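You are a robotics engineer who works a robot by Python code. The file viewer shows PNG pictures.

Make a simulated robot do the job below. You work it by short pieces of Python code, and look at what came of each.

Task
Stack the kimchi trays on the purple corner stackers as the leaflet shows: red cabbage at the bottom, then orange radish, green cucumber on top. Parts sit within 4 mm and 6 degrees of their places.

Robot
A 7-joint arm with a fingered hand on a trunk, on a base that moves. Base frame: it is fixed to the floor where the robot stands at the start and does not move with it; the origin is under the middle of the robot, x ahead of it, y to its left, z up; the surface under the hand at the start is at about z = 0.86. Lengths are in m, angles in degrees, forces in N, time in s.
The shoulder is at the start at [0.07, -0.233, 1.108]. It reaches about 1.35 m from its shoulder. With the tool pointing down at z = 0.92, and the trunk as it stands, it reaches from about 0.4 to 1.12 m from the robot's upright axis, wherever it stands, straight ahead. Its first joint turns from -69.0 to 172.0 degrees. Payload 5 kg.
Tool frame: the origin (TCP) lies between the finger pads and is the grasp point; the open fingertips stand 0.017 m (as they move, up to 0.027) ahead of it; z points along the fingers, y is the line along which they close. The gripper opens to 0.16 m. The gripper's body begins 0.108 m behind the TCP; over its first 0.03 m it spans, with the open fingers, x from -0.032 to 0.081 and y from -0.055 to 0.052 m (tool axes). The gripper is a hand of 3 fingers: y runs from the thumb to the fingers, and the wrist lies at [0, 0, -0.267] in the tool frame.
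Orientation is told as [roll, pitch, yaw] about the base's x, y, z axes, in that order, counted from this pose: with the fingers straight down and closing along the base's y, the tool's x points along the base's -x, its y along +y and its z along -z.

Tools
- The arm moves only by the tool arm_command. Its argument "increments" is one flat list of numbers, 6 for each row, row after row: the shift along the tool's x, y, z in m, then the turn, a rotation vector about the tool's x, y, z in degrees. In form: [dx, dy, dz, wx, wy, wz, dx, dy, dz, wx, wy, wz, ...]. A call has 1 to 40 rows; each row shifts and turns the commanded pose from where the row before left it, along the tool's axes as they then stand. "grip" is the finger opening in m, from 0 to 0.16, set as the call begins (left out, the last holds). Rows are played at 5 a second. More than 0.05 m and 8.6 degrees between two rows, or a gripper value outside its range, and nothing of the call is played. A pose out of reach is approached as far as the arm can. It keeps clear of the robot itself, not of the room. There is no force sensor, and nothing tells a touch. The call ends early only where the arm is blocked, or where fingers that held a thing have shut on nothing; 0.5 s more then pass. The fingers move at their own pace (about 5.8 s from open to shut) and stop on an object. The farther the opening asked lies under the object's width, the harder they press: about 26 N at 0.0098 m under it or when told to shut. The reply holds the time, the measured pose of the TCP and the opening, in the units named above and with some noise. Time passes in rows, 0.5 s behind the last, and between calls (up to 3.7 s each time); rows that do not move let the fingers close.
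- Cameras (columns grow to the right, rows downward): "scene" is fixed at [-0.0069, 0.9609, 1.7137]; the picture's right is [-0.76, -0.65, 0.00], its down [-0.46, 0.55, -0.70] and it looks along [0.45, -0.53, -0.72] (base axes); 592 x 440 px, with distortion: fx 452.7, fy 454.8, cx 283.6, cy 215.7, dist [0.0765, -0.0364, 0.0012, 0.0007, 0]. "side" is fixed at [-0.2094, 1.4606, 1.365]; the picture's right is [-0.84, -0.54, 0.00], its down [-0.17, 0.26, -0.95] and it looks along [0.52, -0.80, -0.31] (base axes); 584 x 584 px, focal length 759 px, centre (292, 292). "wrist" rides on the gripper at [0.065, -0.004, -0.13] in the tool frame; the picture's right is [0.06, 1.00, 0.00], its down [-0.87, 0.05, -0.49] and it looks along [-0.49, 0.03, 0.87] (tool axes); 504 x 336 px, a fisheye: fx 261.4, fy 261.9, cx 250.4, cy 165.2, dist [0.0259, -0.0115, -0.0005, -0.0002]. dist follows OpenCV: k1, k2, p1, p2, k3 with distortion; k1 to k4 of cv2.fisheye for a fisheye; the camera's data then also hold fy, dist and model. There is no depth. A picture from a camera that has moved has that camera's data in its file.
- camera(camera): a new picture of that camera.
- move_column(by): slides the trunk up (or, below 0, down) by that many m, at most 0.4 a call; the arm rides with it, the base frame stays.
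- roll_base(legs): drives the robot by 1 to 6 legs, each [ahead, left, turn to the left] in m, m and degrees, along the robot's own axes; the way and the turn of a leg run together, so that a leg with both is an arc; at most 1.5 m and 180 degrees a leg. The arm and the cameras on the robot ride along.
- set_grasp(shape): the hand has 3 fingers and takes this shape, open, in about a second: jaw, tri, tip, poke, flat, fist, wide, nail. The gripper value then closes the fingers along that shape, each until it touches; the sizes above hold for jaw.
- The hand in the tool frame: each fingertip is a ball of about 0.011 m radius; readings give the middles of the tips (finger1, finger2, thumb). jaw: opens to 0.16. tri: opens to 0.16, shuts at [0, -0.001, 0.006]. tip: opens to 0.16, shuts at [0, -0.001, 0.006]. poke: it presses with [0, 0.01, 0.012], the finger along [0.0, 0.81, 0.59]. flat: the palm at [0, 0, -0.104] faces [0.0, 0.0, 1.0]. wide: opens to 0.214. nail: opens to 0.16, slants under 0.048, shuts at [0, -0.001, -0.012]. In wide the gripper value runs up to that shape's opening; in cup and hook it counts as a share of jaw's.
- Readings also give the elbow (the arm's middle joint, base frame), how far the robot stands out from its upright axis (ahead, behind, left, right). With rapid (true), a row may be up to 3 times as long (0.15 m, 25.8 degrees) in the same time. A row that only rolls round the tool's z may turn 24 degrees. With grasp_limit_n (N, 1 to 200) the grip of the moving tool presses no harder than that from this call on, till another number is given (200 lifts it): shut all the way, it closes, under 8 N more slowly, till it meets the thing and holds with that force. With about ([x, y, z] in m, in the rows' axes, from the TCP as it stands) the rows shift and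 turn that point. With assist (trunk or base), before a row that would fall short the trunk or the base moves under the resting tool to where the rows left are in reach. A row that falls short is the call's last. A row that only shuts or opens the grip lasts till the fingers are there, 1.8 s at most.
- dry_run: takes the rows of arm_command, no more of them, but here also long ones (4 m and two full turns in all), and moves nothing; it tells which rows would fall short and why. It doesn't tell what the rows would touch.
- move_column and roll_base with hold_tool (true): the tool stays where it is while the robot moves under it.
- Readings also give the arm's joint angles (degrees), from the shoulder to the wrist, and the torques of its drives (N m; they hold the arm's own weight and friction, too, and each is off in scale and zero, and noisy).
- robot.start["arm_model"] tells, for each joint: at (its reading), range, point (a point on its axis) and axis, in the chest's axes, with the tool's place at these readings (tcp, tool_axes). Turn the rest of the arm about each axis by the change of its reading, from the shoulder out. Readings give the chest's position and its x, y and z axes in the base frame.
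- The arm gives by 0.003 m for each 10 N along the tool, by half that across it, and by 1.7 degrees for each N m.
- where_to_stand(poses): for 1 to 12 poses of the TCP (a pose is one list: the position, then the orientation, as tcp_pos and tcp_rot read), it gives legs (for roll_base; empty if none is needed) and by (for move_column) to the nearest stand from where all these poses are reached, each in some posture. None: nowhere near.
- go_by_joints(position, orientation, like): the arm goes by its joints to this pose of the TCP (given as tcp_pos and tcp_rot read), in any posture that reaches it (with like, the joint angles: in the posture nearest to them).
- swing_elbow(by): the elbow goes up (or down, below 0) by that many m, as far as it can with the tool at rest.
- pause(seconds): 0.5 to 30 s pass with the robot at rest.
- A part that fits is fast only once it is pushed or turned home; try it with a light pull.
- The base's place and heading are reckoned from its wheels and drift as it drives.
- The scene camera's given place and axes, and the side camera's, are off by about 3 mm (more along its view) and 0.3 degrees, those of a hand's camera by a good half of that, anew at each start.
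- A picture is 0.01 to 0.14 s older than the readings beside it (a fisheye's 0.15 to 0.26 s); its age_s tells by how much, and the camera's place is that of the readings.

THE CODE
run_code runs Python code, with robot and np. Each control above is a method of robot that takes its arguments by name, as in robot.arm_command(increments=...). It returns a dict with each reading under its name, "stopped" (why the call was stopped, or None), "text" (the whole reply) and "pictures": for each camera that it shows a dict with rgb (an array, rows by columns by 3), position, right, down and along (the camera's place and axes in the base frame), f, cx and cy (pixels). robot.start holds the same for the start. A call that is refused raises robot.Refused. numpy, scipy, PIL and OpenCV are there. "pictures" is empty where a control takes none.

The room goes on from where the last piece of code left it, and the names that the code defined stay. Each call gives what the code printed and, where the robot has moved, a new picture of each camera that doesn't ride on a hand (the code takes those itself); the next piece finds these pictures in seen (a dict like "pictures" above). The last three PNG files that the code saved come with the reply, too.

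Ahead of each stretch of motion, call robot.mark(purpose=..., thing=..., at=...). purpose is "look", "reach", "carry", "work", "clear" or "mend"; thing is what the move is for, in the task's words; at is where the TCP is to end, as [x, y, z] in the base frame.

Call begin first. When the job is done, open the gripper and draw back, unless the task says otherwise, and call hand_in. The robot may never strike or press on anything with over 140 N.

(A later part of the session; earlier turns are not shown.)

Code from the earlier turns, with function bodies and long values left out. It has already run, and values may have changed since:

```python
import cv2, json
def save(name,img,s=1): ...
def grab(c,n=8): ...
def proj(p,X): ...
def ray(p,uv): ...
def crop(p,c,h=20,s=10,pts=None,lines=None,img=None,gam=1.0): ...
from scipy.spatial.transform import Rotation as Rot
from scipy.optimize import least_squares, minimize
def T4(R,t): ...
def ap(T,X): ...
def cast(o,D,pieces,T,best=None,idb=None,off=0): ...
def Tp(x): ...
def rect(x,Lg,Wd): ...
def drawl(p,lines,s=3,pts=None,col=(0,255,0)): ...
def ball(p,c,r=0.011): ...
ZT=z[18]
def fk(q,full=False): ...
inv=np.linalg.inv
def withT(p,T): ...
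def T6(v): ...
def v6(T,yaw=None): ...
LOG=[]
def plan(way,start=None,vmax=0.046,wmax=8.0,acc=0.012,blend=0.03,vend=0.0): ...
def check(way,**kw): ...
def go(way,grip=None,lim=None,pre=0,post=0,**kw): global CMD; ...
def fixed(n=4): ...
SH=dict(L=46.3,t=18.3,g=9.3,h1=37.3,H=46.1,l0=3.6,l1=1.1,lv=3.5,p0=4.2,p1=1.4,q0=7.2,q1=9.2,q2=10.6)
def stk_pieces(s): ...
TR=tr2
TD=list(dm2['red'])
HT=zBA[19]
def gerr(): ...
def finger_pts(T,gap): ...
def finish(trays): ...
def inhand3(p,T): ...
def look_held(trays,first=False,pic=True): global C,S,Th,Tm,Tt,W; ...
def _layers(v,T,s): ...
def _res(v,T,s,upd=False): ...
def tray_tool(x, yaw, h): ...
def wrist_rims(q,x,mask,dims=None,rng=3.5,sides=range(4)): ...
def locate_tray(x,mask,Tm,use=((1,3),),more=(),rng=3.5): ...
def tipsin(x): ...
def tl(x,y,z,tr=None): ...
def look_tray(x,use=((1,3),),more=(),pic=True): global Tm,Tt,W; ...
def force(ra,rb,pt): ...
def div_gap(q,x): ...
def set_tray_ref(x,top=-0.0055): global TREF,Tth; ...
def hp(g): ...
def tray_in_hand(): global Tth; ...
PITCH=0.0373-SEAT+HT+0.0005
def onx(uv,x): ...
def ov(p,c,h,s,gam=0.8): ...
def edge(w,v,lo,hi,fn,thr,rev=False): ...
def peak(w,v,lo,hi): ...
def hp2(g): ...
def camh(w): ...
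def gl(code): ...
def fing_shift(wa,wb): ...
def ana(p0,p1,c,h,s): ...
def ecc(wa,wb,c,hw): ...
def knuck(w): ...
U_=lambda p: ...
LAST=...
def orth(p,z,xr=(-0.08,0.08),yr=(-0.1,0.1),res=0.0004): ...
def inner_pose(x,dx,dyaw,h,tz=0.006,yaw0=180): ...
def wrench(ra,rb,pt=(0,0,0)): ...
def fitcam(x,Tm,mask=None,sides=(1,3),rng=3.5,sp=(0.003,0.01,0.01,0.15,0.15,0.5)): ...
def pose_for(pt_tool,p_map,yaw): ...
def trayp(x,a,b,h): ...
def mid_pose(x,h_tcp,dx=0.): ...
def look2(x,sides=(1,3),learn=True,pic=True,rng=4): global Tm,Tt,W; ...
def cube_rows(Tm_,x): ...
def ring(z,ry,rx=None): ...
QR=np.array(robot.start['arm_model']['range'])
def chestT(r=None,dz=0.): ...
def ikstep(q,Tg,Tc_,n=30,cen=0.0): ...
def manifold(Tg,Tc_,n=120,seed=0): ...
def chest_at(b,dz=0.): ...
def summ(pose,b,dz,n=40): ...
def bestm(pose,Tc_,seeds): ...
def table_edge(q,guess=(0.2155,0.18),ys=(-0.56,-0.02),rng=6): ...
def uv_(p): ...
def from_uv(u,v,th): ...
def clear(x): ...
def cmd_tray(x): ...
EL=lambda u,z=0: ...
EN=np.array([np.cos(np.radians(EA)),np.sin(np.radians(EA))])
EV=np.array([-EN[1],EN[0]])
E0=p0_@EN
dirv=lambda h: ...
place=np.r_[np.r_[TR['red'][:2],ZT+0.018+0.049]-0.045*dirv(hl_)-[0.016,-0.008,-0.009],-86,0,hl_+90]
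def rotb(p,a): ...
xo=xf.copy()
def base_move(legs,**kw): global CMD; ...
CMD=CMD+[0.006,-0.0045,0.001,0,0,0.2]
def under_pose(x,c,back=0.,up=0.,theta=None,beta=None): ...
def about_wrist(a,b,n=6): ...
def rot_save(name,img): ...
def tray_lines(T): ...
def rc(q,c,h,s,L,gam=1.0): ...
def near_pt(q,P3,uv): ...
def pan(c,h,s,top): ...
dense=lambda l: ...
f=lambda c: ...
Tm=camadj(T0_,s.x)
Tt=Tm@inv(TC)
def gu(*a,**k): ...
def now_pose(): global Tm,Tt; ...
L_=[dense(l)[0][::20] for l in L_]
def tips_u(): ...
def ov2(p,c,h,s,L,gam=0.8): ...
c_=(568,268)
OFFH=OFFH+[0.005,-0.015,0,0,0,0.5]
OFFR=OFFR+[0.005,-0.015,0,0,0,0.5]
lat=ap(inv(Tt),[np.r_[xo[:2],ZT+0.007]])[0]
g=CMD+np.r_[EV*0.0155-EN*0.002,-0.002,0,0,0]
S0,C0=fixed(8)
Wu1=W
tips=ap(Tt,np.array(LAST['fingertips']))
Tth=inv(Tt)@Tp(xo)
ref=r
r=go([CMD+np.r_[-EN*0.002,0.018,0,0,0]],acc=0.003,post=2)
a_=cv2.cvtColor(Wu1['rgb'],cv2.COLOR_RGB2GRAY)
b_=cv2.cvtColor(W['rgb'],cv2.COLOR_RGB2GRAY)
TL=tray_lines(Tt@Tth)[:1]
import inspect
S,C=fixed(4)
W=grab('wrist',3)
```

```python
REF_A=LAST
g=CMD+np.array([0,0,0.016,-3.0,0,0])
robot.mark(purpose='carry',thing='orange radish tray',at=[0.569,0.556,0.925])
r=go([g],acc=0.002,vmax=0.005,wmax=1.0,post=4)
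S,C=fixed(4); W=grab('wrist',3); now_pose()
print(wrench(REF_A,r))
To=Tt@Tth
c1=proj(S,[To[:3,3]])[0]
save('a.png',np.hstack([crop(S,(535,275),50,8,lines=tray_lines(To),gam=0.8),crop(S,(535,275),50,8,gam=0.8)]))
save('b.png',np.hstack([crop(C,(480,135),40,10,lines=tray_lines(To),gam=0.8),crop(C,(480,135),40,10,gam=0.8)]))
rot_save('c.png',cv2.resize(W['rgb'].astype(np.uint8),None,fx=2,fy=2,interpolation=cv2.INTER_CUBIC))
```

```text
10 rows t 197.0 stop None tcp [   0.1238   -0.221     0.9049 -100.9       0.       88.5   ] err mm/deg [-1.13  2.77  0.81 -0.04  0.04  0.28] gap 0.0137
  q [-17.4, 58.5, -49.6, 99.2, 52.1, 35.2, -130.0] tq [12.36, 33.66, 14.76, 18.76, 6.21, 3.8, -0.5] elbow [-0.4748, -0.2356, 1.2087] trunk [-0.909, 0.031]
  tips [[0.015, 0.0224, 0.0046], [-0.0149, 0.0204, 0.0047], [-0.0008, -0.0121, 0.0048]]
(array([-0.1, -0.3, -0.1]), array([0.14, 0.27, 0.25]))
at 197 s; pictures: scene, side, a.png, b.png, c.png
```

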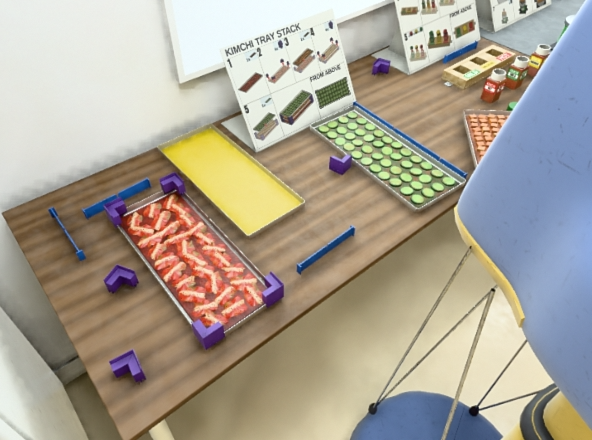

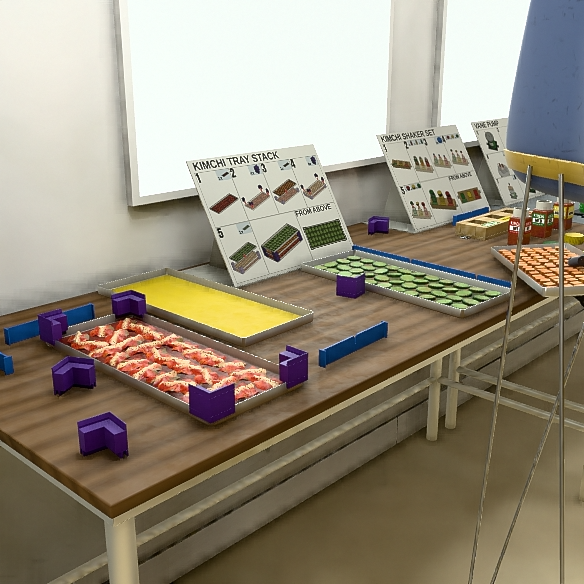

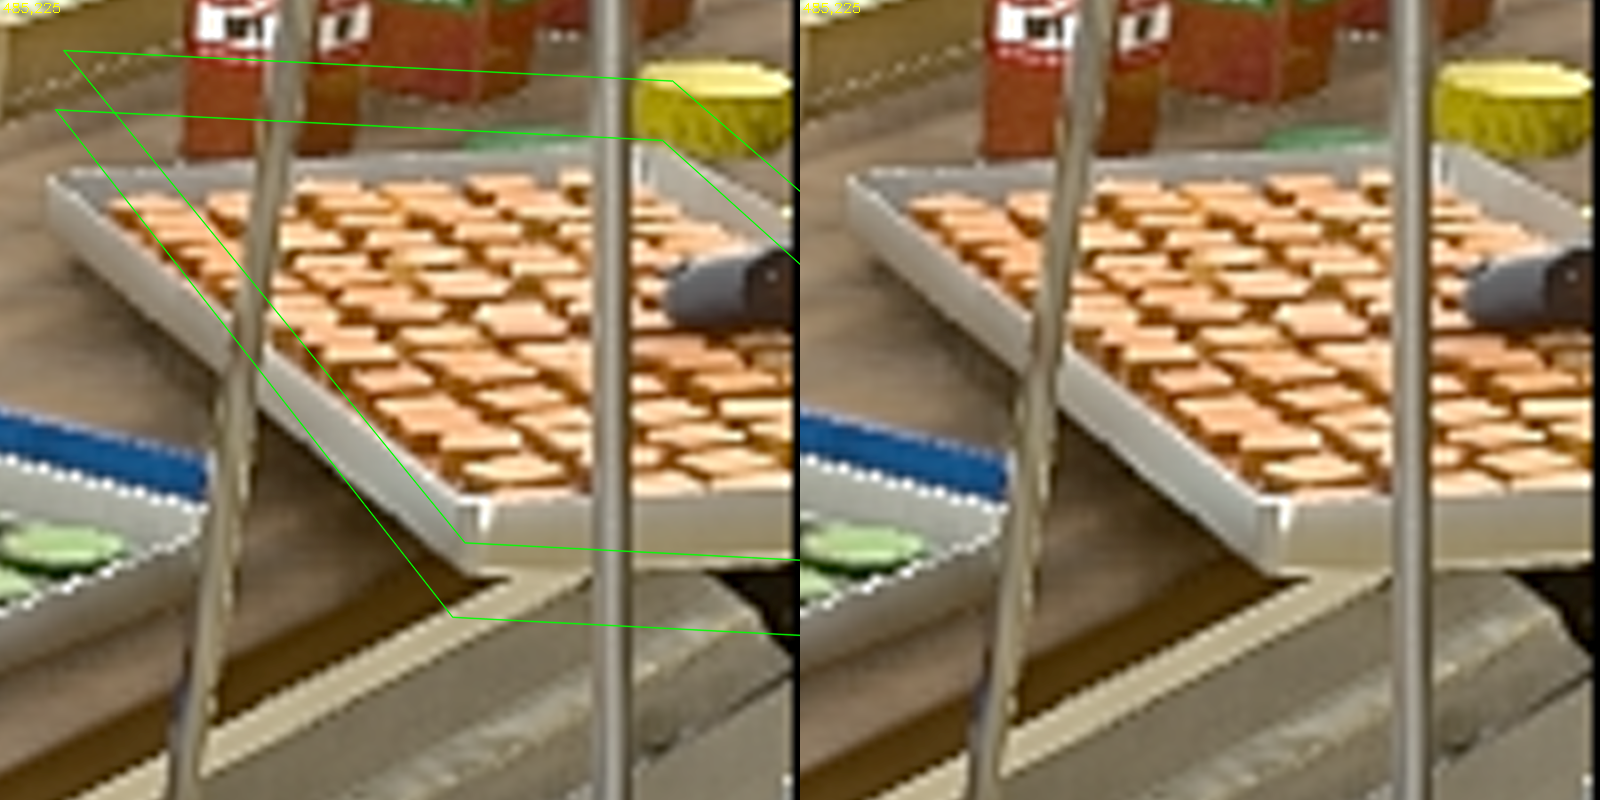

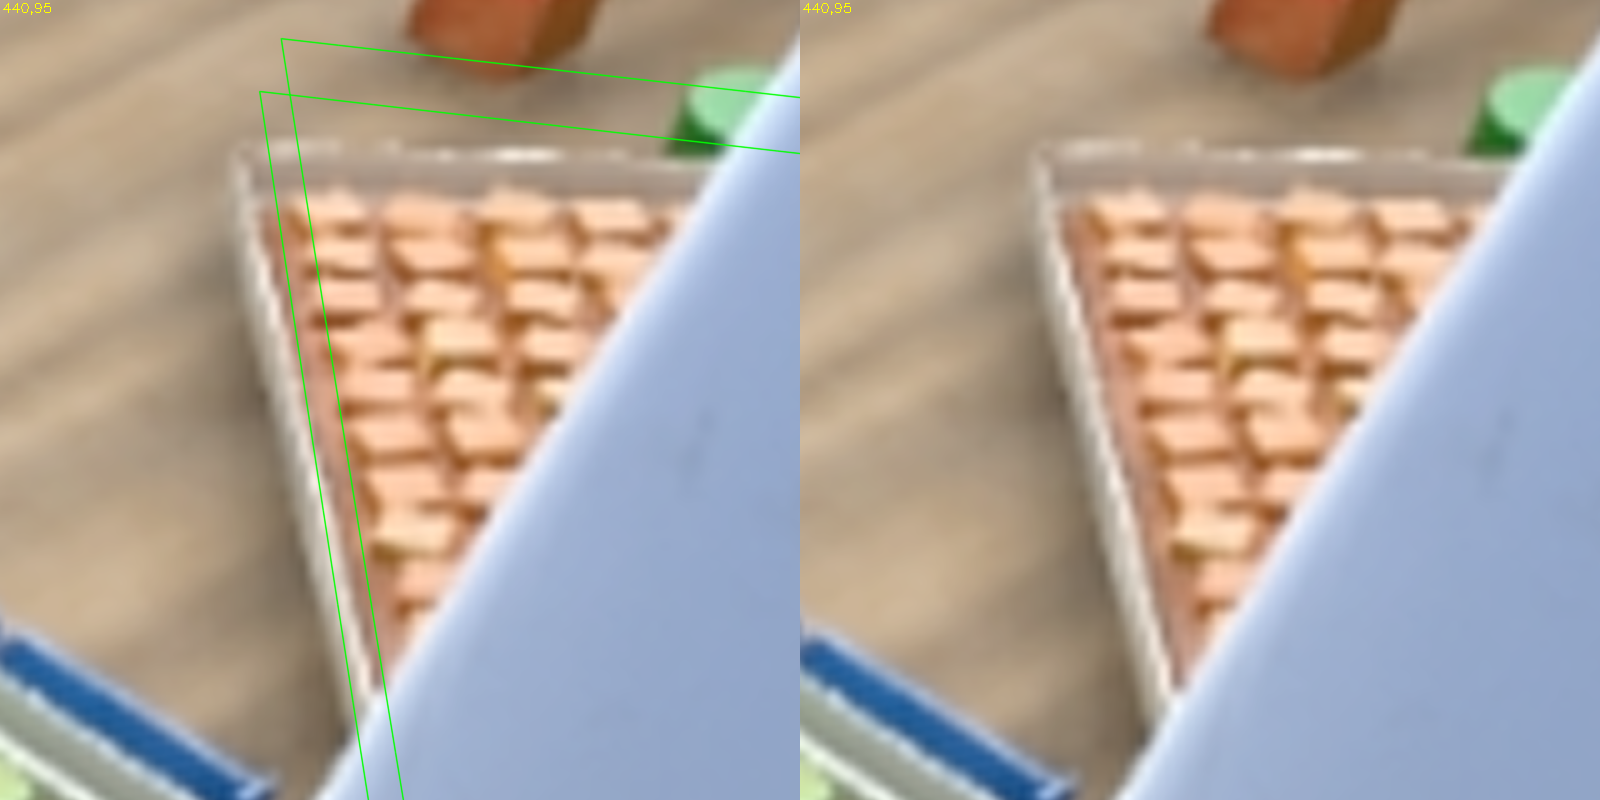

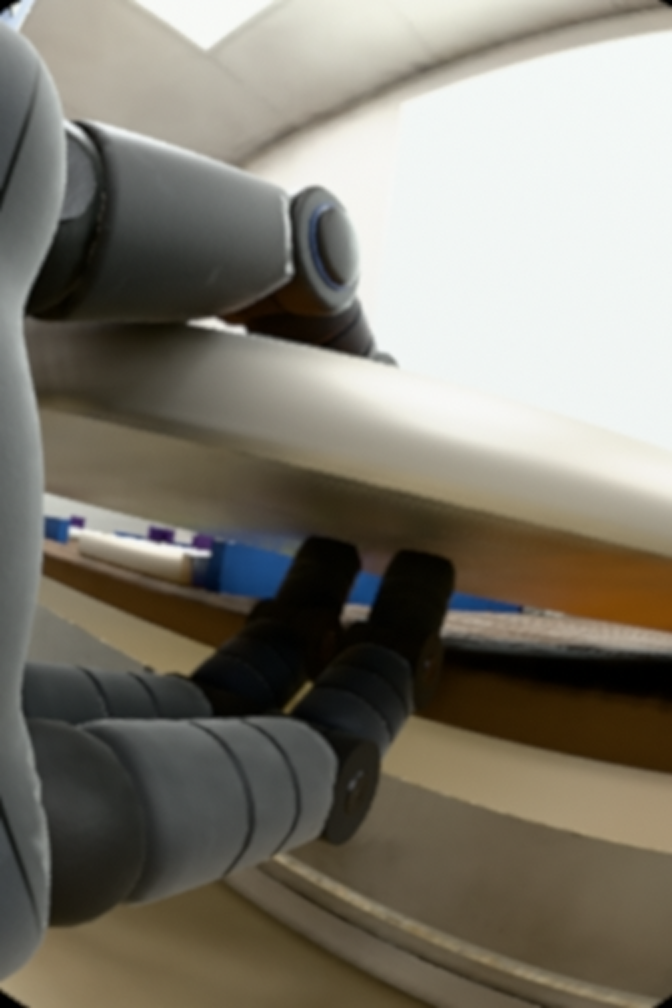

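```python
def cpx(c,h,s,xy): return np.array([int(round(c[0]))-h,int(round(c[1]))-h])+(np.array(xy)+0.5)/s-0.5
L0=rect(np.zeros(4),*TD)
def dT(T,c): return T@T4(Rot.from_rotvec(np.radians(c[3:6])).as_matrix(),c[:3])
obs=[(S,0,cpx((535,275),50,8,(50,178))),(S,1,cpx((535,275),50,8,(645,146))),(S,3,cpx((535,275),50,8,(480,500))),(C,0,cpx((480,135),40,10,(238,150)))]
def f(c):
    l=ap(dT(To,c),L0); return np.r_[np.concatenate([proj(p,[l[i]])[0]-uv for p,i,uv in obs])/0.4,c[:3]/0.004]
c=least_squares(f,np.zeros(6),x_scale=[1e-3]*3+[1]*3).x; print(np.round(c*[1e3,1e3,1e3,1,1,1],2),np.round(f(c),1))
To2=dT(To,c); print('corner bottoms over table',np.round((ap(To2,L0-[0,0,HT])[:4,2]-ZT)*1e3,1))
X=inv(Tt)@To2; print(np.round(X,4)); print(np.round(Tth,4))
print('rot in tool axes',np.degrees(Rot.from_matrix(X[:3,:3]@Tth[:3,:3].T).as_rotvec()))
q=withT(W,Tm); rot_save('c.png',drawl(q,tray_lines(To2)+[ball(q,t) for t in ap(Tt,np.array(LAST['fingertips']))],2))
for cm,rr in LOG[-8:]: print(rr['clock'],rr['tcp_pos'],rr['finger_gap'],rr['fingertips'],rr['joint torques'])
```

```text
[ 3.27 -0.84 -6.09 -5.88  6.46  0.78] [-1.7 -0.3  2.3 -0.1  0.2 -0.1 -1.1  0.1  0.8 -0.2 -1.5]
corner bottoms over table [ 5.5 16.4 54.8 43.9]
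[[ 0.8446 -0.5335  0.0442  0.002 ]
 [ 0.1854  0.2139 -0.9591  0.0003]
 [ 0.5023  0.8183  0.2796  0.0368]
 [ 0.      0.      0.      1.    ]]
[[ 0.8544 -0.5196  0.0024 -0.0012]
 [ 0.0729  0.1154 -0.9906 -0.0059]
 [ 0.5145  0.8466  0.1365  0.0367]
 [ 0.      0.      0.      1.    ]]
rot in tool axes [-8.3836 -0.4531  2.5526]
183.3 [-0.0093, -0.2157, 0.9463] 0.06 [[0.015, 0.0398, 0.0064], [-0.0144, 0.0405, 0.0062], [-0.0005, -0.0408, 0.0049]] [-1.77, 33.37, 5.54, 9.09, 2.47, 1.07, -0.33]
186.0 [0.1159, -0.2345, 0.873] 0.0515 [[0.0156, 0.037, 0.0062], [-0.0153, 0.0361, 0.006], [0.0002, -0.0381, 0.0057]] [5.1, 33.21, 8.19, 11.82, 2.3, 1.02, -0.33]
187.7 [0.1253, -0.2385, 0.8725] 0.0393 [[0.0155, 0.0275, 0.0046], [-0.0155, 0.0309, 0.0053], [-0.0002, -0.0322, 0.0052]] [14.93, 32.01, 13.88, 13.52, 2.98, 1.05, -0.51]
188.8 [0.1229, -0.2376, 0.8727] 0.0385 [[0.0159, 0.0288, 0.0076], [-0.0155, 0.0309, 0.0053], [-0.0002, -0.0322, 0.0052]] [9.51, 31.4, 9.98, 10.77, 1.83, 0.52, -0.29]
190.3 [0.1247, -0.2228, 0.8718] 0.04 [[0.0152, 0.0337, 0.0074], [-0.0155, 0.0309, 0.0053], [-0.0002, -0.0322, 0.0052]] [8.32, 31.37, 10.21, 12.23, 2.61, 1.47, -0.22]
193.4 [0.1275, -0.2227, 0.8707] 0.0138 [[0.015, 0.02, 0.0063], [-0.0146, 0.0204, 0.006], [0.0001, -0.0118, 0.004]] [3.34, 32.13, 7.48, 9.96, 2.03, 1.03, -0.23]
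194.9 [0.1238, -0.2211, 0.8897] 0.0146 [[0.0148, 0.0217, 0.0065], [-0.0148, 0.0217, 0.0063], [0.0, -0.0109, 0.0047]] [12.62, 34.1, 14.25, 18.52, 5.88, 3.71, -0.32]
197.0 [0.1238, -0.221, 0.9049] 0.0137 [[0.015, 0.0224, 0.0046], [-0.0149, 0.0204, 0.0047], [-0.0008, -0.0121, 0.0048]] [12.36, 33.66, 14.76, 18.76, 6.21, 3.8, -0.5]
at 197 s; pictures: c.png
```

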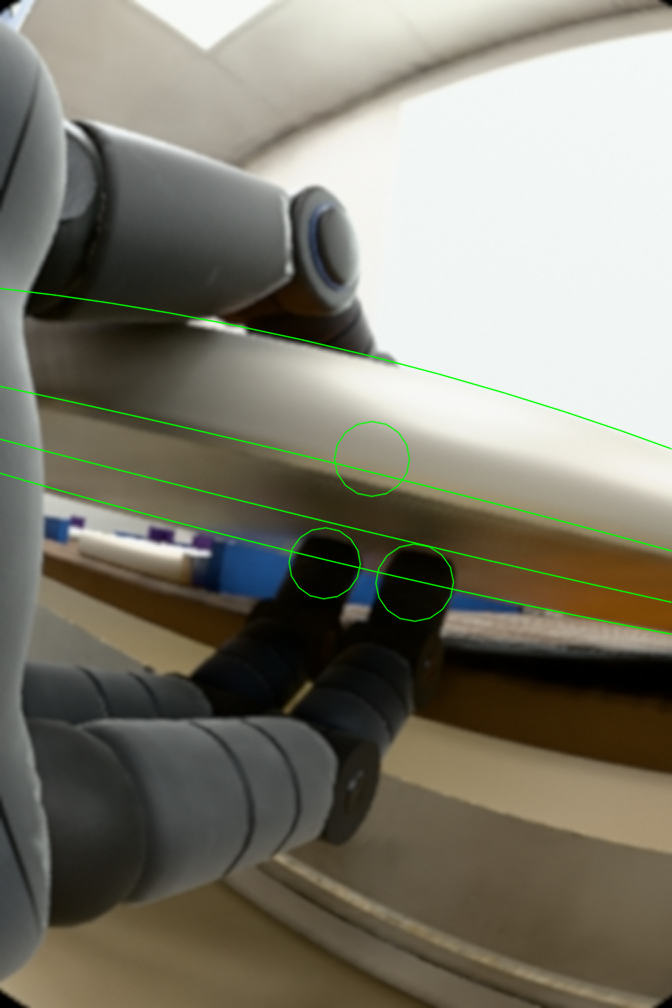

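```python
W_prev=W; Tth=inv(Tt)@To2; REF_B=LAST
g=CMD+np.array([0,0,0.012,-2.5,2.0,0])
r=go([g],acc=0.002,vmax=0.005,wmax=1.0,post=4)
S,C=fixed(4); W=grab('wrist',3); now_pose()
print(wrench(REF_B,r))
To=Tt@Tth
save('a.png',np.hstack([crop(S,(535,270),50,8,lines=tray_lines(To),gam=0.8),crop(S,(535,270),50,8,gam=0.8)]))
save('b.png',np.hstack([crop(C,(480,130),40,10,lines=tray_lines(To),gam=0.8),crop(C,(480,130),40,10,gam=0.8)]))
up2=lambda p:np.ascontiguousarray(np.rot90(cv2.resize(p['rgb'],None,fx=2,fy=2,interpolation=cv2.INTER_CUBIC),-1))
save('c.png',np.hstack([up2(W_prev),up2(W)]))
```

```text
10 rows t 199.1 stop None tcp [   0.1243   -0.2219    0.9177 -103.3       1.7      88.5   ] err mm/deg [-0.63  1.87  1.61  0.06 -0.26  0.28] gap 0.0137
  q [-17.3, 58.1, -49.2, 99.1, 53.5, 37.1, -130.8] tq [12.17, 33.51, 14.38, 19.14, 5.96, 3.77, -0.55] elbow [-0.4745, -0.2296, 1.2049] trunk [-0.909, 0.031]
  tips [[0.015, 0.0224, 0.0046], [-0.0149, 0.0204, 0.0047], [-0.0008, -0.0121, 0.0048]]
(array([-0.3, -1. , -0.7]), array([ 0.02, -0.45,  0.09]))
at 199 s; pictures: scene, side, a.png, b.png, c.png
```

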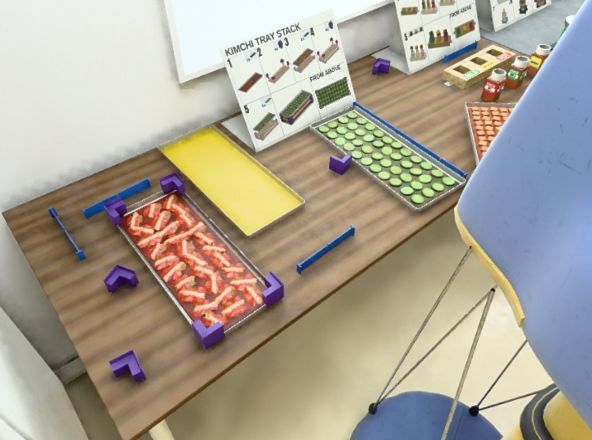

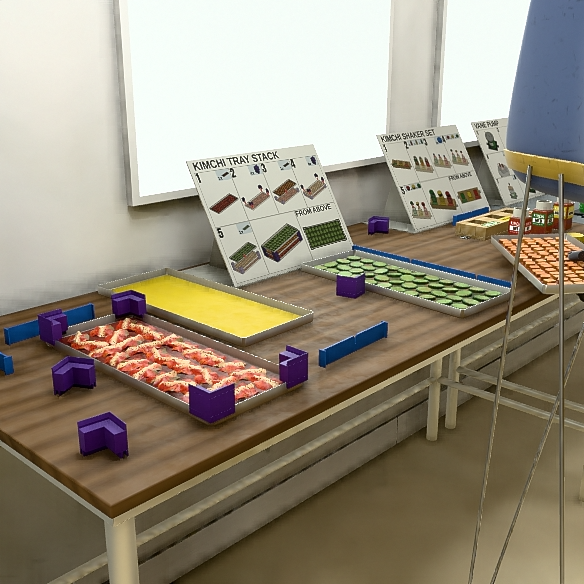

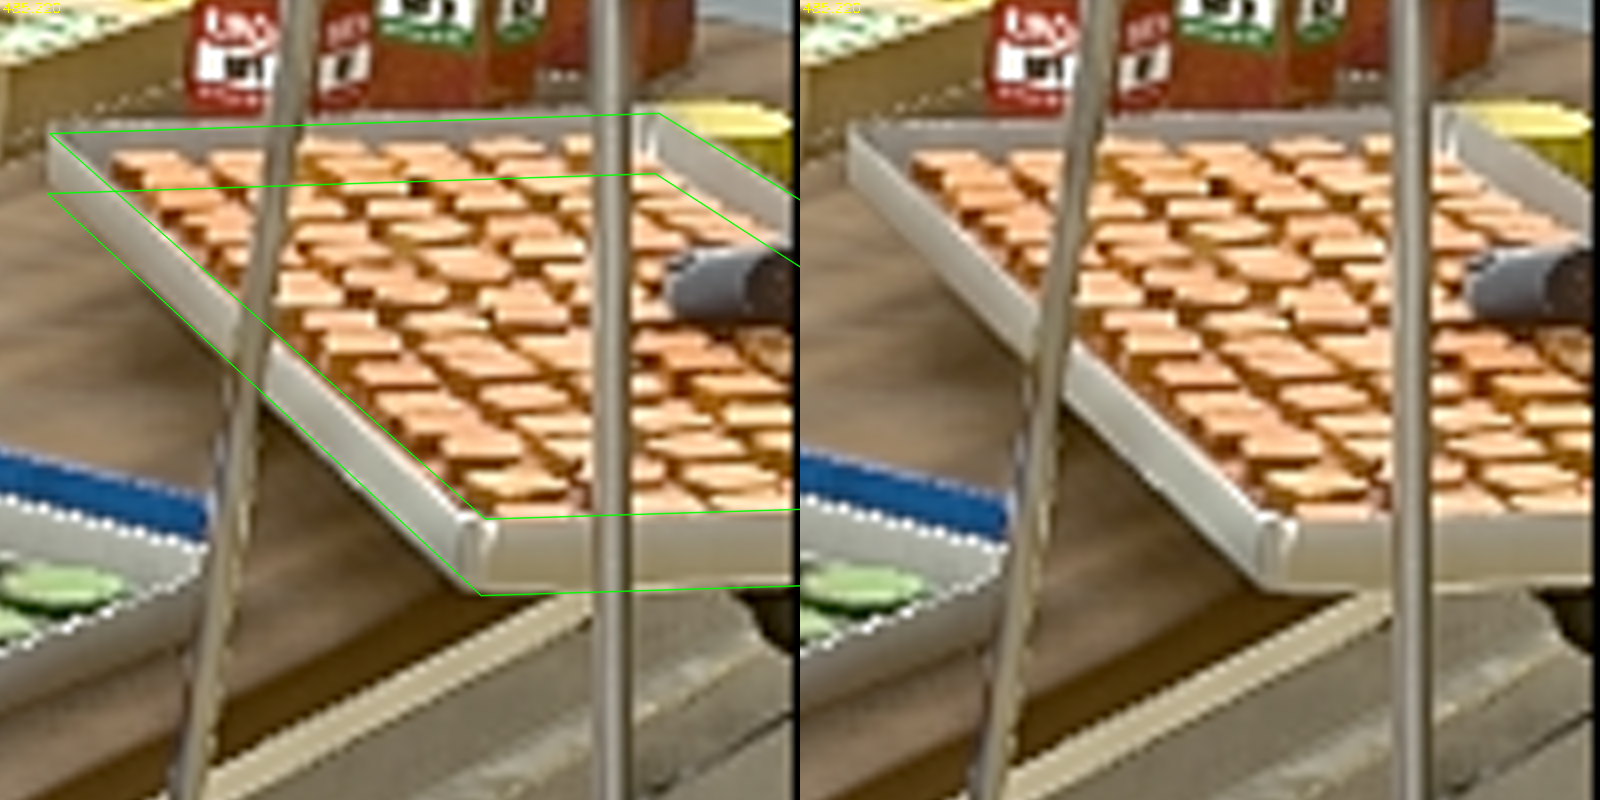

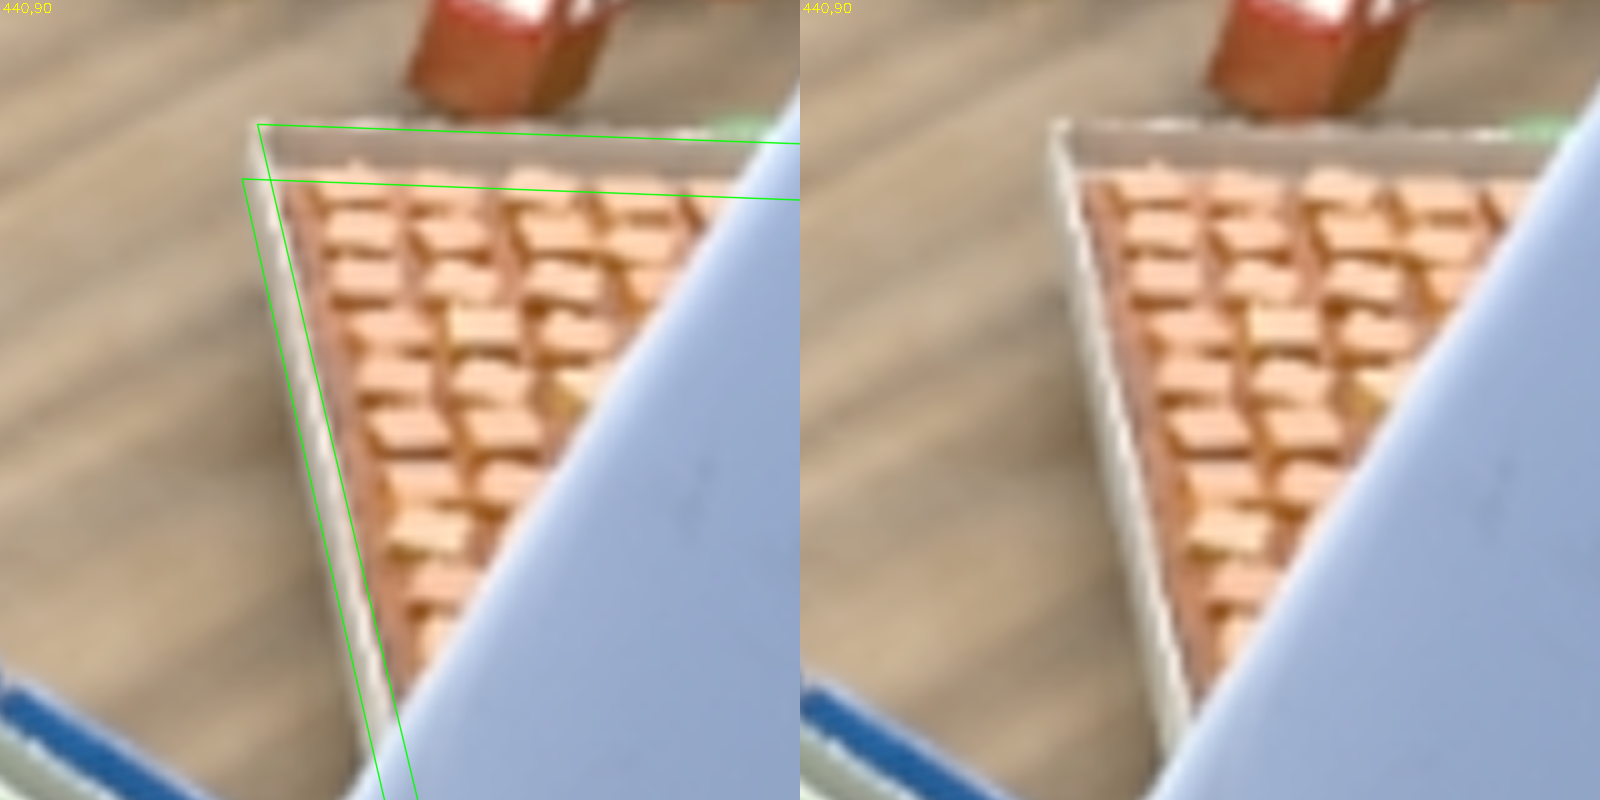

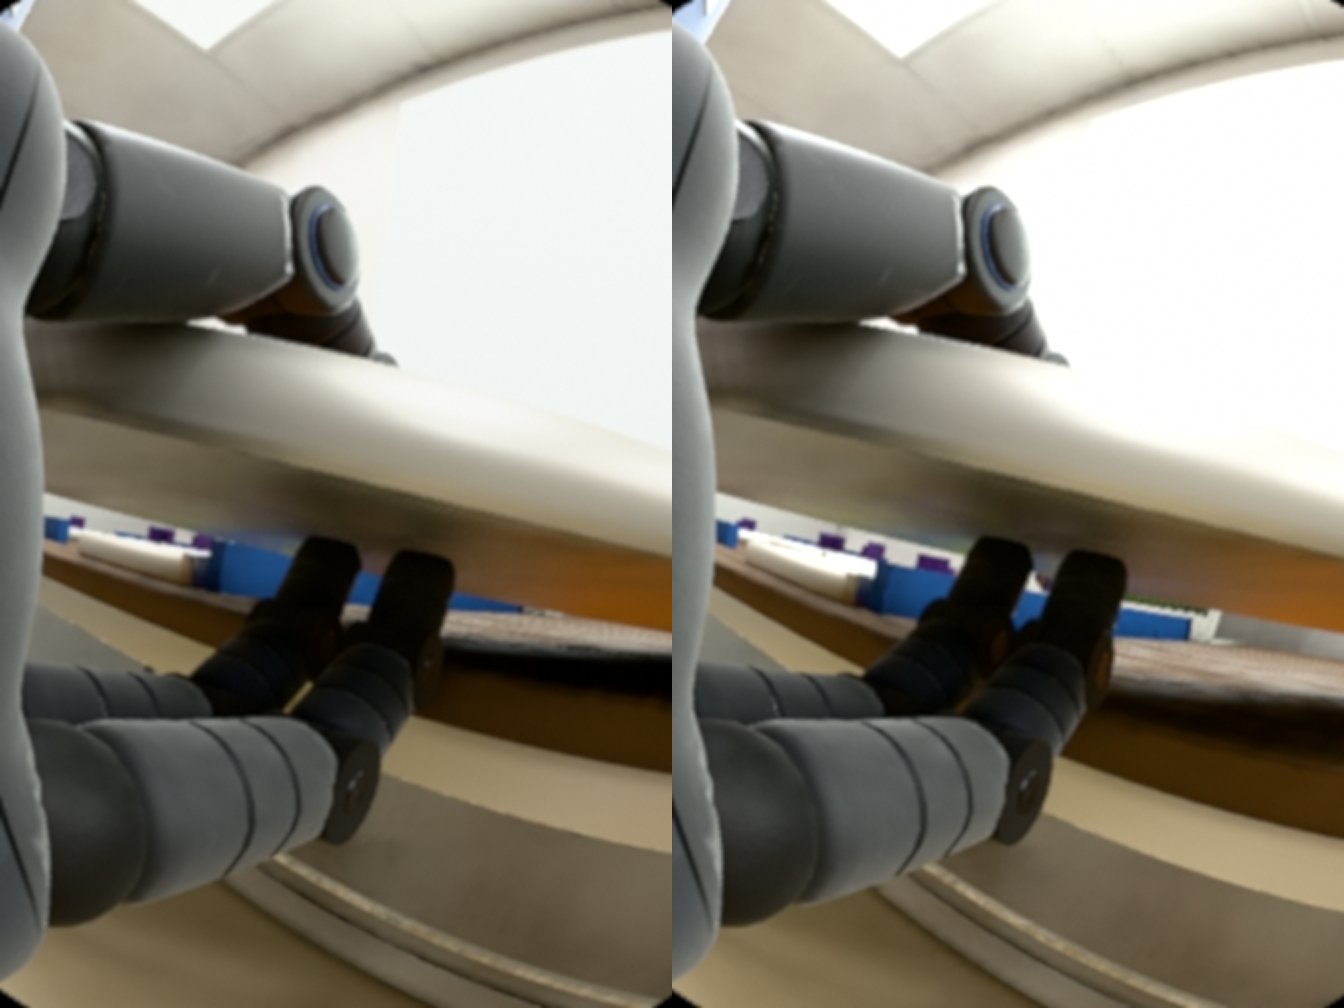

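```python
print(SH); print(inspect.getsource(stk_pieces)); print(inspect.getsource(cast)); print(QR)
def tilt_pose(lev,tilt,dy=0.,up=0.,dx=0.,pitch=0.):
    """rim pose of the tray turned about its bottom-left edge (right side up)"""
    Tg=Tp(TR['red']+[0,0,PITCH*lev,0]); e=np.array([0,TD[1]/2,-HT]); R=Rot.from_euler('xy',[-tilt,pitch],degrees=True).as_matrix()
    return Tg@T4(R,e-R@e+[dx,dy,up])
for tilt in (0,12,14,16):
    Tg=tilt_pose(1,tilt)@inv(Tth); v=v6(Tg,136.); print(tilt,np.round(v,4),'z over table',round((v[2]-ZT)*1e3))
Tg=tilt_pose(1,14.5)@inv(Tth); gp=v6(Tg,136.)-OFFH
qq=np.array(LAST['joint angles'])
for t in np.linspace(0,1,20):
    qq,e=ikstep(qq,T6(CMD+(gp-CMD)*t),chestT(),10)
ps=ap(chestT(),fk(qq,True)[1])+OFFH[:3]; print(np.round(qq)); print(np.round((ap(inv(Tp(TR['red'])),ps)+[0,0,HT])*1e3))
for o in manifold(T6(gp),chestT(),60)[::3]: print(round(o[0]),np.round(o[1]),np.round(o[2],2),np.round(o[3]*1e3))
print(np.round(ap(inv(Tp(TR['red'])),[np.r_[E0[:2],ZT]]),3))
```

```text
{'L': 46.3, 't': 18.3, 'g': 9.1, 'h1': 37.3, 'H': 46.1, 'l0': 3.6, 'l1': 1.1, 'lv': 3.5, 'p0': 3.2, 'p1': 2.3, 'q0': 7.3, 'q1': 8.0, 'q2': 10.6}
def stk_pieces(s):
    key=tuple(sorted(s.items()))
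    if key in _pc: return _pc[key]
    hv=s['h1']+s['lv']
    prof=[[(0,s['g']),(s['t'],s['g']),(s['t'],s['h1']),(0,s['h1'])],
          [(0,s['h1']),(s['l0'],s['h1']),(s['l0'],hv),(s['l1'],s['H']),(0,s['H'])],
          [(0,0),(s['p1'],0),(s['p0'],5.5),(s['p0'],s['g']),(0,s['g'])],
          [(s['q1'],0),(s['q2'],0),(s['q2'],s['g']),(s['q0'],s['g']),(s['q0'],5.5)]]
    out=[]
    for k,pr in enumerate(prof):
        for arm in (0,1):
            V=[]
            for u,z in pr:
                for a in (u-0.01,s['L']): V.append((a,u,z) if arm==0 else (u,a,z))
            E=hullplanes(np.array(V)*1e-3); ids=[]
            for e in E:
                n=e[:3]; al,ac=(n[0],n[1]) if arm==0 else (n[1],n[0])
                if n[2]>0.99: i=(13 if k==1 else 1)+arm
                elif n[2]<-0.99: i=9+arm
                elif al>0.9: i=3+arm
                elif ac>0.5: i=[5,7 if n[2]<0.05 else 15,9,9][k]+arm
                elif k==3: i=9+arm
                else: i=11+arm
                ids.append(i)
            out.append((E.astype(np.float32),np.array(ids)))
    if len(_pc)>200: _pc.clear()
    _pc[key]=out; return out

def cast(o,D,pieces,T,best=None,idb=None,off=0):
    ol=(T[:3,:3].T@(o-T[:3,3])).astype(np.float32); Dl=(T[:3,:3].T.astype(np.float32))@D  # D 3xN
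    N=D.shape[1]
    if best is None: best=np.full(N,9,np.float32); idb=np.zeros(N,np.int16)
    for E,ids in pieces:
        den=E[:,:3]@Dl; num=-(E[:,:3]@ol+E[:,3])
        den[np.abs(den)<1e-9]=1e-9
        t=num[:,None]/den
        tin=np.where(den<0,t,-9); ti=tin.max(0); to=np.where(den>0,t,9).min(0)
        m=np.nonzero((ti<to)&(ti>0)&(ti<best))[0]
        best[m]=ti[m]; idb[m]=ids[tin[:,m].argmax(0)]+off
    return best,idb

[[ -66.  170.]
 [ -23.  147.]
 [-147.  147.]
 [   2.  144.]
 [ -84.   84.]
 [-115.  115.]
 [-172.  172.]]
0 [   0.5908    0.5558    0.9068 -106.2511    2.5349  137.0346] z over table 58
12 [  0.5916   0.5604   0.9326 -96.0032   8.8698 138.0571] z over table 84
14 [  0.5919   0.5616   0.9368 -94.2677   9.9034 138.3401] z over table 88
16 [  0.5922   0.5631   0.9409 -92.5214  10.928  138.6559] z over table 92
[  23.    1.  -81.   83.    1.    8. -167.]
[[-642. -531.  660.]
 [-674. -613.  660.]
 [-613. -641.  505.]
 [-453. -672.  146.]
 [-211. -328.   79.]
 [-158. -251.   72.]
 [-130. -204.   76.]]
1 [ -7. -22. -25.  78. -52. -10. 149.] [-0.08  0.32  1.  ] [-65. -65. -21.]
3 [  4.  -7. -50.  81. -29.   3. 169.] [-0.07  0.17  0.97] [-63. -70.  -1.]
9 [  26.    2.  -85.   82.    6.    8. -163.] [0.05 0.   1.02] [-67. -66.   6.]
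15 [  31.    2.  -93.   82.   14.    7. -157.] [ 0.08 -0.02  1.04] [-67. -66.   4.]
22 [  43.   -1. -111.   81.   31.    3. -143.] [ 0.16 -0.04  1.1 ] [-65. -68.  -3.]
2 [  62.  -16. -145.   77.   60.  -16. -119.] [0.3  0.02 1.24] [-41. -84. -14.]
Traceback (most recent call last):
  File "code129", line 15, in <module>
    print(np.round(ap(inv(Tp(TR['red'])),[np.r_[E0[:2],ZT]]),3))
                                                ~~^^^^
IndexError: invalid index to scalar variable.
at 199 s; pictures: none, as the robot has not moved
```

```python
print(uv_(TR['red'][:3]))
TILT=16.5
gp=v6(tilt_pose(1,TILT,up=0.045)@inv(Tth),136.)-OFFH
way=[np.r_[0.132,-0.205,0.99,-104.5,2.3,89],np.r_[0.27,-0.06,1.06,-104,2.5,98],np.r_[0.43,0.16,1.06,-102,4,113],np.r_[0.52,0.40,1.05,-96,8,129],gp]
KW=dict(vmax=0.028,wmax=3.0,acc=0.004,blend=0.12)
rows,Qs=plan(way,**KW); print(len(rows),np.round(gp,3))
RIM=np.concatenate([np.linspace(L0[i],L0[i+1],30) for i in range(4)])
def segd(P_,a,b):
    a=np.array(a);b=np.array(b); t=np.clip((P_-a)@(b-a)/((b-a)@(b-a)),0,1); return np.linalg.norm(P_-a-t[:,None]*(b-a),axis=1)
def path_report(Qs,step=3):
    qq=np.array(LAST['joint angles']); b=np.array(LAST['robot x, y, heading'])
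    for k,v in enumerate(Qs):
        qq,e=ikstep(qq,T6(v),chestT(),8,cen=0.5)
        if k%step and k!=len(Qs)-1: continue
        T_=T6(v+OFFH); P_=ap(T_@Tth,RIM-[0,0,HT]); kn=ap(T_,[[0,0.053,-0.054]])[0]; ps=ap(chestT(),fk(qq,True)[1])+OFFH[:3]
        print(k,'axis %.3f leaf %.3f low %.0f | knuckle u %.0f z %.0f | wrist u %.0f z %.0f | J5 u %.0f z %.0f'%(np.linalg.norm(P_[:,:2]-b[:2],axis=1).min(),segd(P_[:,:2],(0.763,0.186),(0.685,-0.236)).min(),(P_[:,2].min()-ZT)*1e3,uv_(kn)[0]*1e3,(kn[2]-ZT-0.013)*1e3,uv_(ps[5])[0]*1e3,(ps[5][2]-ZT-0.045)*1e3,uv_(ps[4])[0]*1e3,(ps[4][2]-ZT-0.05)*1e3),np.round(qq))
path_report(Qs)
print(check(way,**KW))
```

```text
[0.2886 0.6843]
43 [  0.574   0.578   0.997 -91.94   11.148 137.845]
0 axis 0.431 leaf 0.341 low 35 | knuckle u -65 z -20 | wrist u -282 z -49 | J5 u -369 z -37 [ -17.   58.  -49.   98.   53.   37. -131.]
3 axis 0.427 leaf 0.332 low 54 | knuckle u -61 z -2 | wrist u -278 z -32 | J5 u -366 z -21 [ -17.   59.  -49.  101.   53.   36. -132.]
6 axis 0.414 leaf 0.300 low 102 | knuckle u -47 z 43 | wrist u -263 z 11 | J5 u -354 z 20 [ -17.   61.  -50.  108.   51.   33. -136.]
9 axis 0.394 leaf 0.229 low 144 | knuckle u -10 z 84 | wrist u -223 z 51 | J5 u -317 z 58 [ -13.   61.  -52.  115.   45.   28. -142.]
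12 axis 0.380 leaf 0.166 low 169 | knuckle u 32 z 109 | wrist u -178 z 77 | J5 u -271 z 81 [  -8.   59.  -54.  119.   38.   24. -147.]
15 axis 0.369 leaf 0.123 low 180 | knuckle u 72 z 122 | wrist u -133 z 91 | J5 u -225 z 91 [  -3.   54.  -57.  120.   31.   19. -152.]
18 axis 0.362 leaf 0.084 low 181 | knuckle u 109 z 124 | wrist u -89 z 96 | J5 u -178 z 92 [   3.   48.  -60.  120.   25.   15. -155.]
21 axis 0.366 leaf 0.049 low 179 | knuckle u 144 z 125 | wrist u -46 z 99 | J5 u -130 z 91 [   8.   42.  -63.  118.   20.   12. -158.]
24 axis 0.375 leaf 0.023 low 175 | knuckle u 173 z 125 | wrist u -7 z 103 | J5 u -86 z 92 [  12.   36.  -67.  116.   16.    8. -159.]
27 axis 0.386 leaf 0.023 low 168 | knuckle u 192 z 123 | wrist u 24 z 108 | J5 u -49 z 95 [  16.   30.  -70.  113.   12.    5. -161.]
30 axis 0.405 leaf 0.031 low 160 | knuckle u 209 z 121 | wrist u 53 z 113 | J5 u -13 z 99 [  20.   24.  -74.  110.    9.    2. -162.]
33 axis 0.433 leaf 0.070 low 146 | knuckle u 224 z 113 | wrist u 81 z 112 | J5 u 21 z 98 [  23.   18.  -78.  105.    7.   -0. -162.]
36 axis 0.468 leaf 0.163 low 124 | knuckle u 237 z 95 | wrist u 104 z 101 | J5 u 50 z 89 [  26.   11.  -81.   98.    6.   -0. -163.]
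39 axis 0.499 leaf 0.237 low 104 | knuckle u 246 z 79 | wrist u 122 z 90 | J5 u 71 z 81 [  28.    5.  -84.   92.    5.    0. -162.]
42 axis 0.515 leaf 0.270 low 94 | knuckle u 251 z 72 | wrist u 130 z 85 | J5 u 81 z 77 [  29.    3.  -87.   89.    6.    0. -162.]
43 axis 0.516 leaf 0.273 low 94 | knuckle u 251 z 71 | wrist u 130 z 84 | J5 u 81 z 77 [  30.    3.  -87.   89.    7.    0. -161.]
every row is in reach
at 199 s; pictures: scene, side
```

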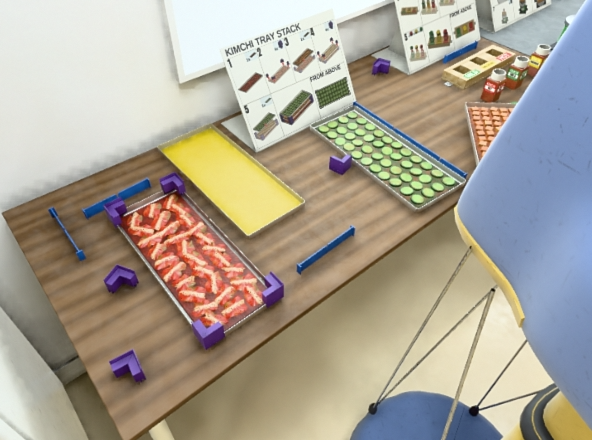

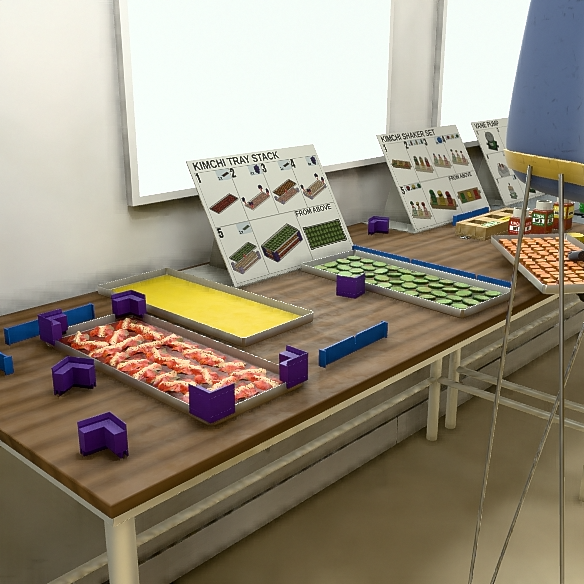

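```python
b=np.array(LAST['robot x, y, heading'])
for p,uv in ((S,(506,160)),(C,(455,215))):
    d=ray(p,np.array([uv],float))[0]; dd=d[:2]/np.linalg.norm(d[:2]); w_=b[:2]-p['position'][:2]; print('trunk radius',round(abs(dd[0]*w_[1]-dd[1]*w_[0]),3),'z',round(p['position'][2]+d[2]/np.linalg.norm(d[:2])*(dd@w_),3))
gp=v6(tilt_pose(1,13,up=0.058)@inv(Tth),136.)-OFFH
way=[np.r_[0.132,-0.205,0.99,-104.5,2.3,89],np.r_[0.265,-0.06,1.05,-104,2.5,98],np.r_[0.41,0.16,1.05,-103,3.5,112],np.r_[0.495,0.40,1.045,-99,6.5,128],gp]
KW=dict(vmax=0.031,wmax=3.3,acc=0.004,blend=0.12)
rows,Qs=plan(way,**KW); print(len(rows)); path_report(Qs,4)
```

```text
trunk radius 0.23 z 1.213
trunk radius 0.228 z 1.197
40
0 axis 0.431 leaf 0.341 low 35 | knuckle u -65 z -20 | wrist u -282 z -49 | J5 u -369 z -37 [ -17.   58.  -49.   98.   53.   37. -131.]
4 axis 0.423 leaf 0.325 low 68 | knuckle u -58 z 10 | wrist u -275 z -21 | J5 u -364 z -9 [ -17.   60.  -49.  103.   52.   35. -133.]
8 axis 0.398 leaf 0.251 low 131 | knuckle u -23 z 71 | wrist u -237 z 38 | J5 u -330 z 47 [ -14.   62.  -51.  113.   47.   30. -140.]
12 axis 0.374 leaf 0.160 low 164 | knuckle u 37 z 105 | wrist u -172 z 73 | J5 u -265 z 77 [  -7.   57.  -55.  119.   37.   23. -148.]
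16 axis 0.355 leaf 0.105 low 172 | knuckle u 89 z 114 | wrist u -111 z 84 | J5 u -202 z 82 [   0.   50.  -59.  120.   27.   18. -155.]
20 axis 0.352 leaf 0.058 low 171 | knuckle u 135 z 114 | wrist u -53 z 86 | J5 u -138 z 80 [   7.   41.  -64.  117.   20.   13. -159.]
24 axis 0.361 leaf 0.036 low 167 | knuckle u 167 z 114 | wrist u -7 z 91 | J5 u -83 z 80 [  13.   32.  -70.  114.   15.    9. -162.]
28 axis 0.388 leaf 0.053 low 159 | knuckle u 190 z 112 | wrist u 35 z 96 | J5 u -32 z 83 [  18.   23.  -75.  109.   10.    5. -163.]
32 axis 0.441 leaf 0.129 low 138 | knuckle u 218 z 98 | wrist u 81 z 91 | J5 u 23 z 78 [  23.   14.  -80.  101.    7.    3. -163.]
36 axis 0.495 leaf 0.234 low 115 | knuckle u 243 z 80 | wrist u 118 z 80 | J5 u 65 z 71 [  26.    6.  -84.   91.    6.    4. -162.]
40 axis 0.514 leaf 0.270 low 107 | knuckle u 251 z 74 | wrist u 130 z 76 | J5 u 79 z 69 [  28.    3.  -86.   88.    7.    4. -161.]
at 199 s; pictures: none, as the robot has not moved
```

```python
W_prev=W
robot.mark(purpose='carry',thing='orange radish tray',at=[0.574,0.578,0.952])
r=go(way,**KW)
S,C=fixed(6); W=grab('wrist',3); now_pose()
To=Tt@Tth
save('a.png',drawl(S,tray_lines(To),3)[600:1500,:1500])
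save('b.png',drawl(C,tray_lines(To),3)[200:1250,:1400])
save('c.png',np.hstack([up2(W_prev),up2(W)]))
```

```text
40 rows t 207.7 stop None tcp [  0.5707   0.5785   1.0044 -94.5      9.7    137.5   ] err mm/deg [-3.09  3.21  1.79  0.49  0.35  0.2 ] gap 0.0143
  q [25.9, 3.1, -82.8, 89.9, 3.7, 2.9, -163.9] tq [33.8, -29.1, 16.15, 29.75, 3.98, 5.7, -0.51] elbow [0.042, -0.0042, 1.0132] trunk [-0.909, 0.031]
  tips [[0.0146, 0.0224, 0.006], [-0.0142, 0.022, 0.0058], [-0.0008, -0.0121, 0.0048]]
at 208 s; pictures: scene, side, a.png, b.png, c.png
```

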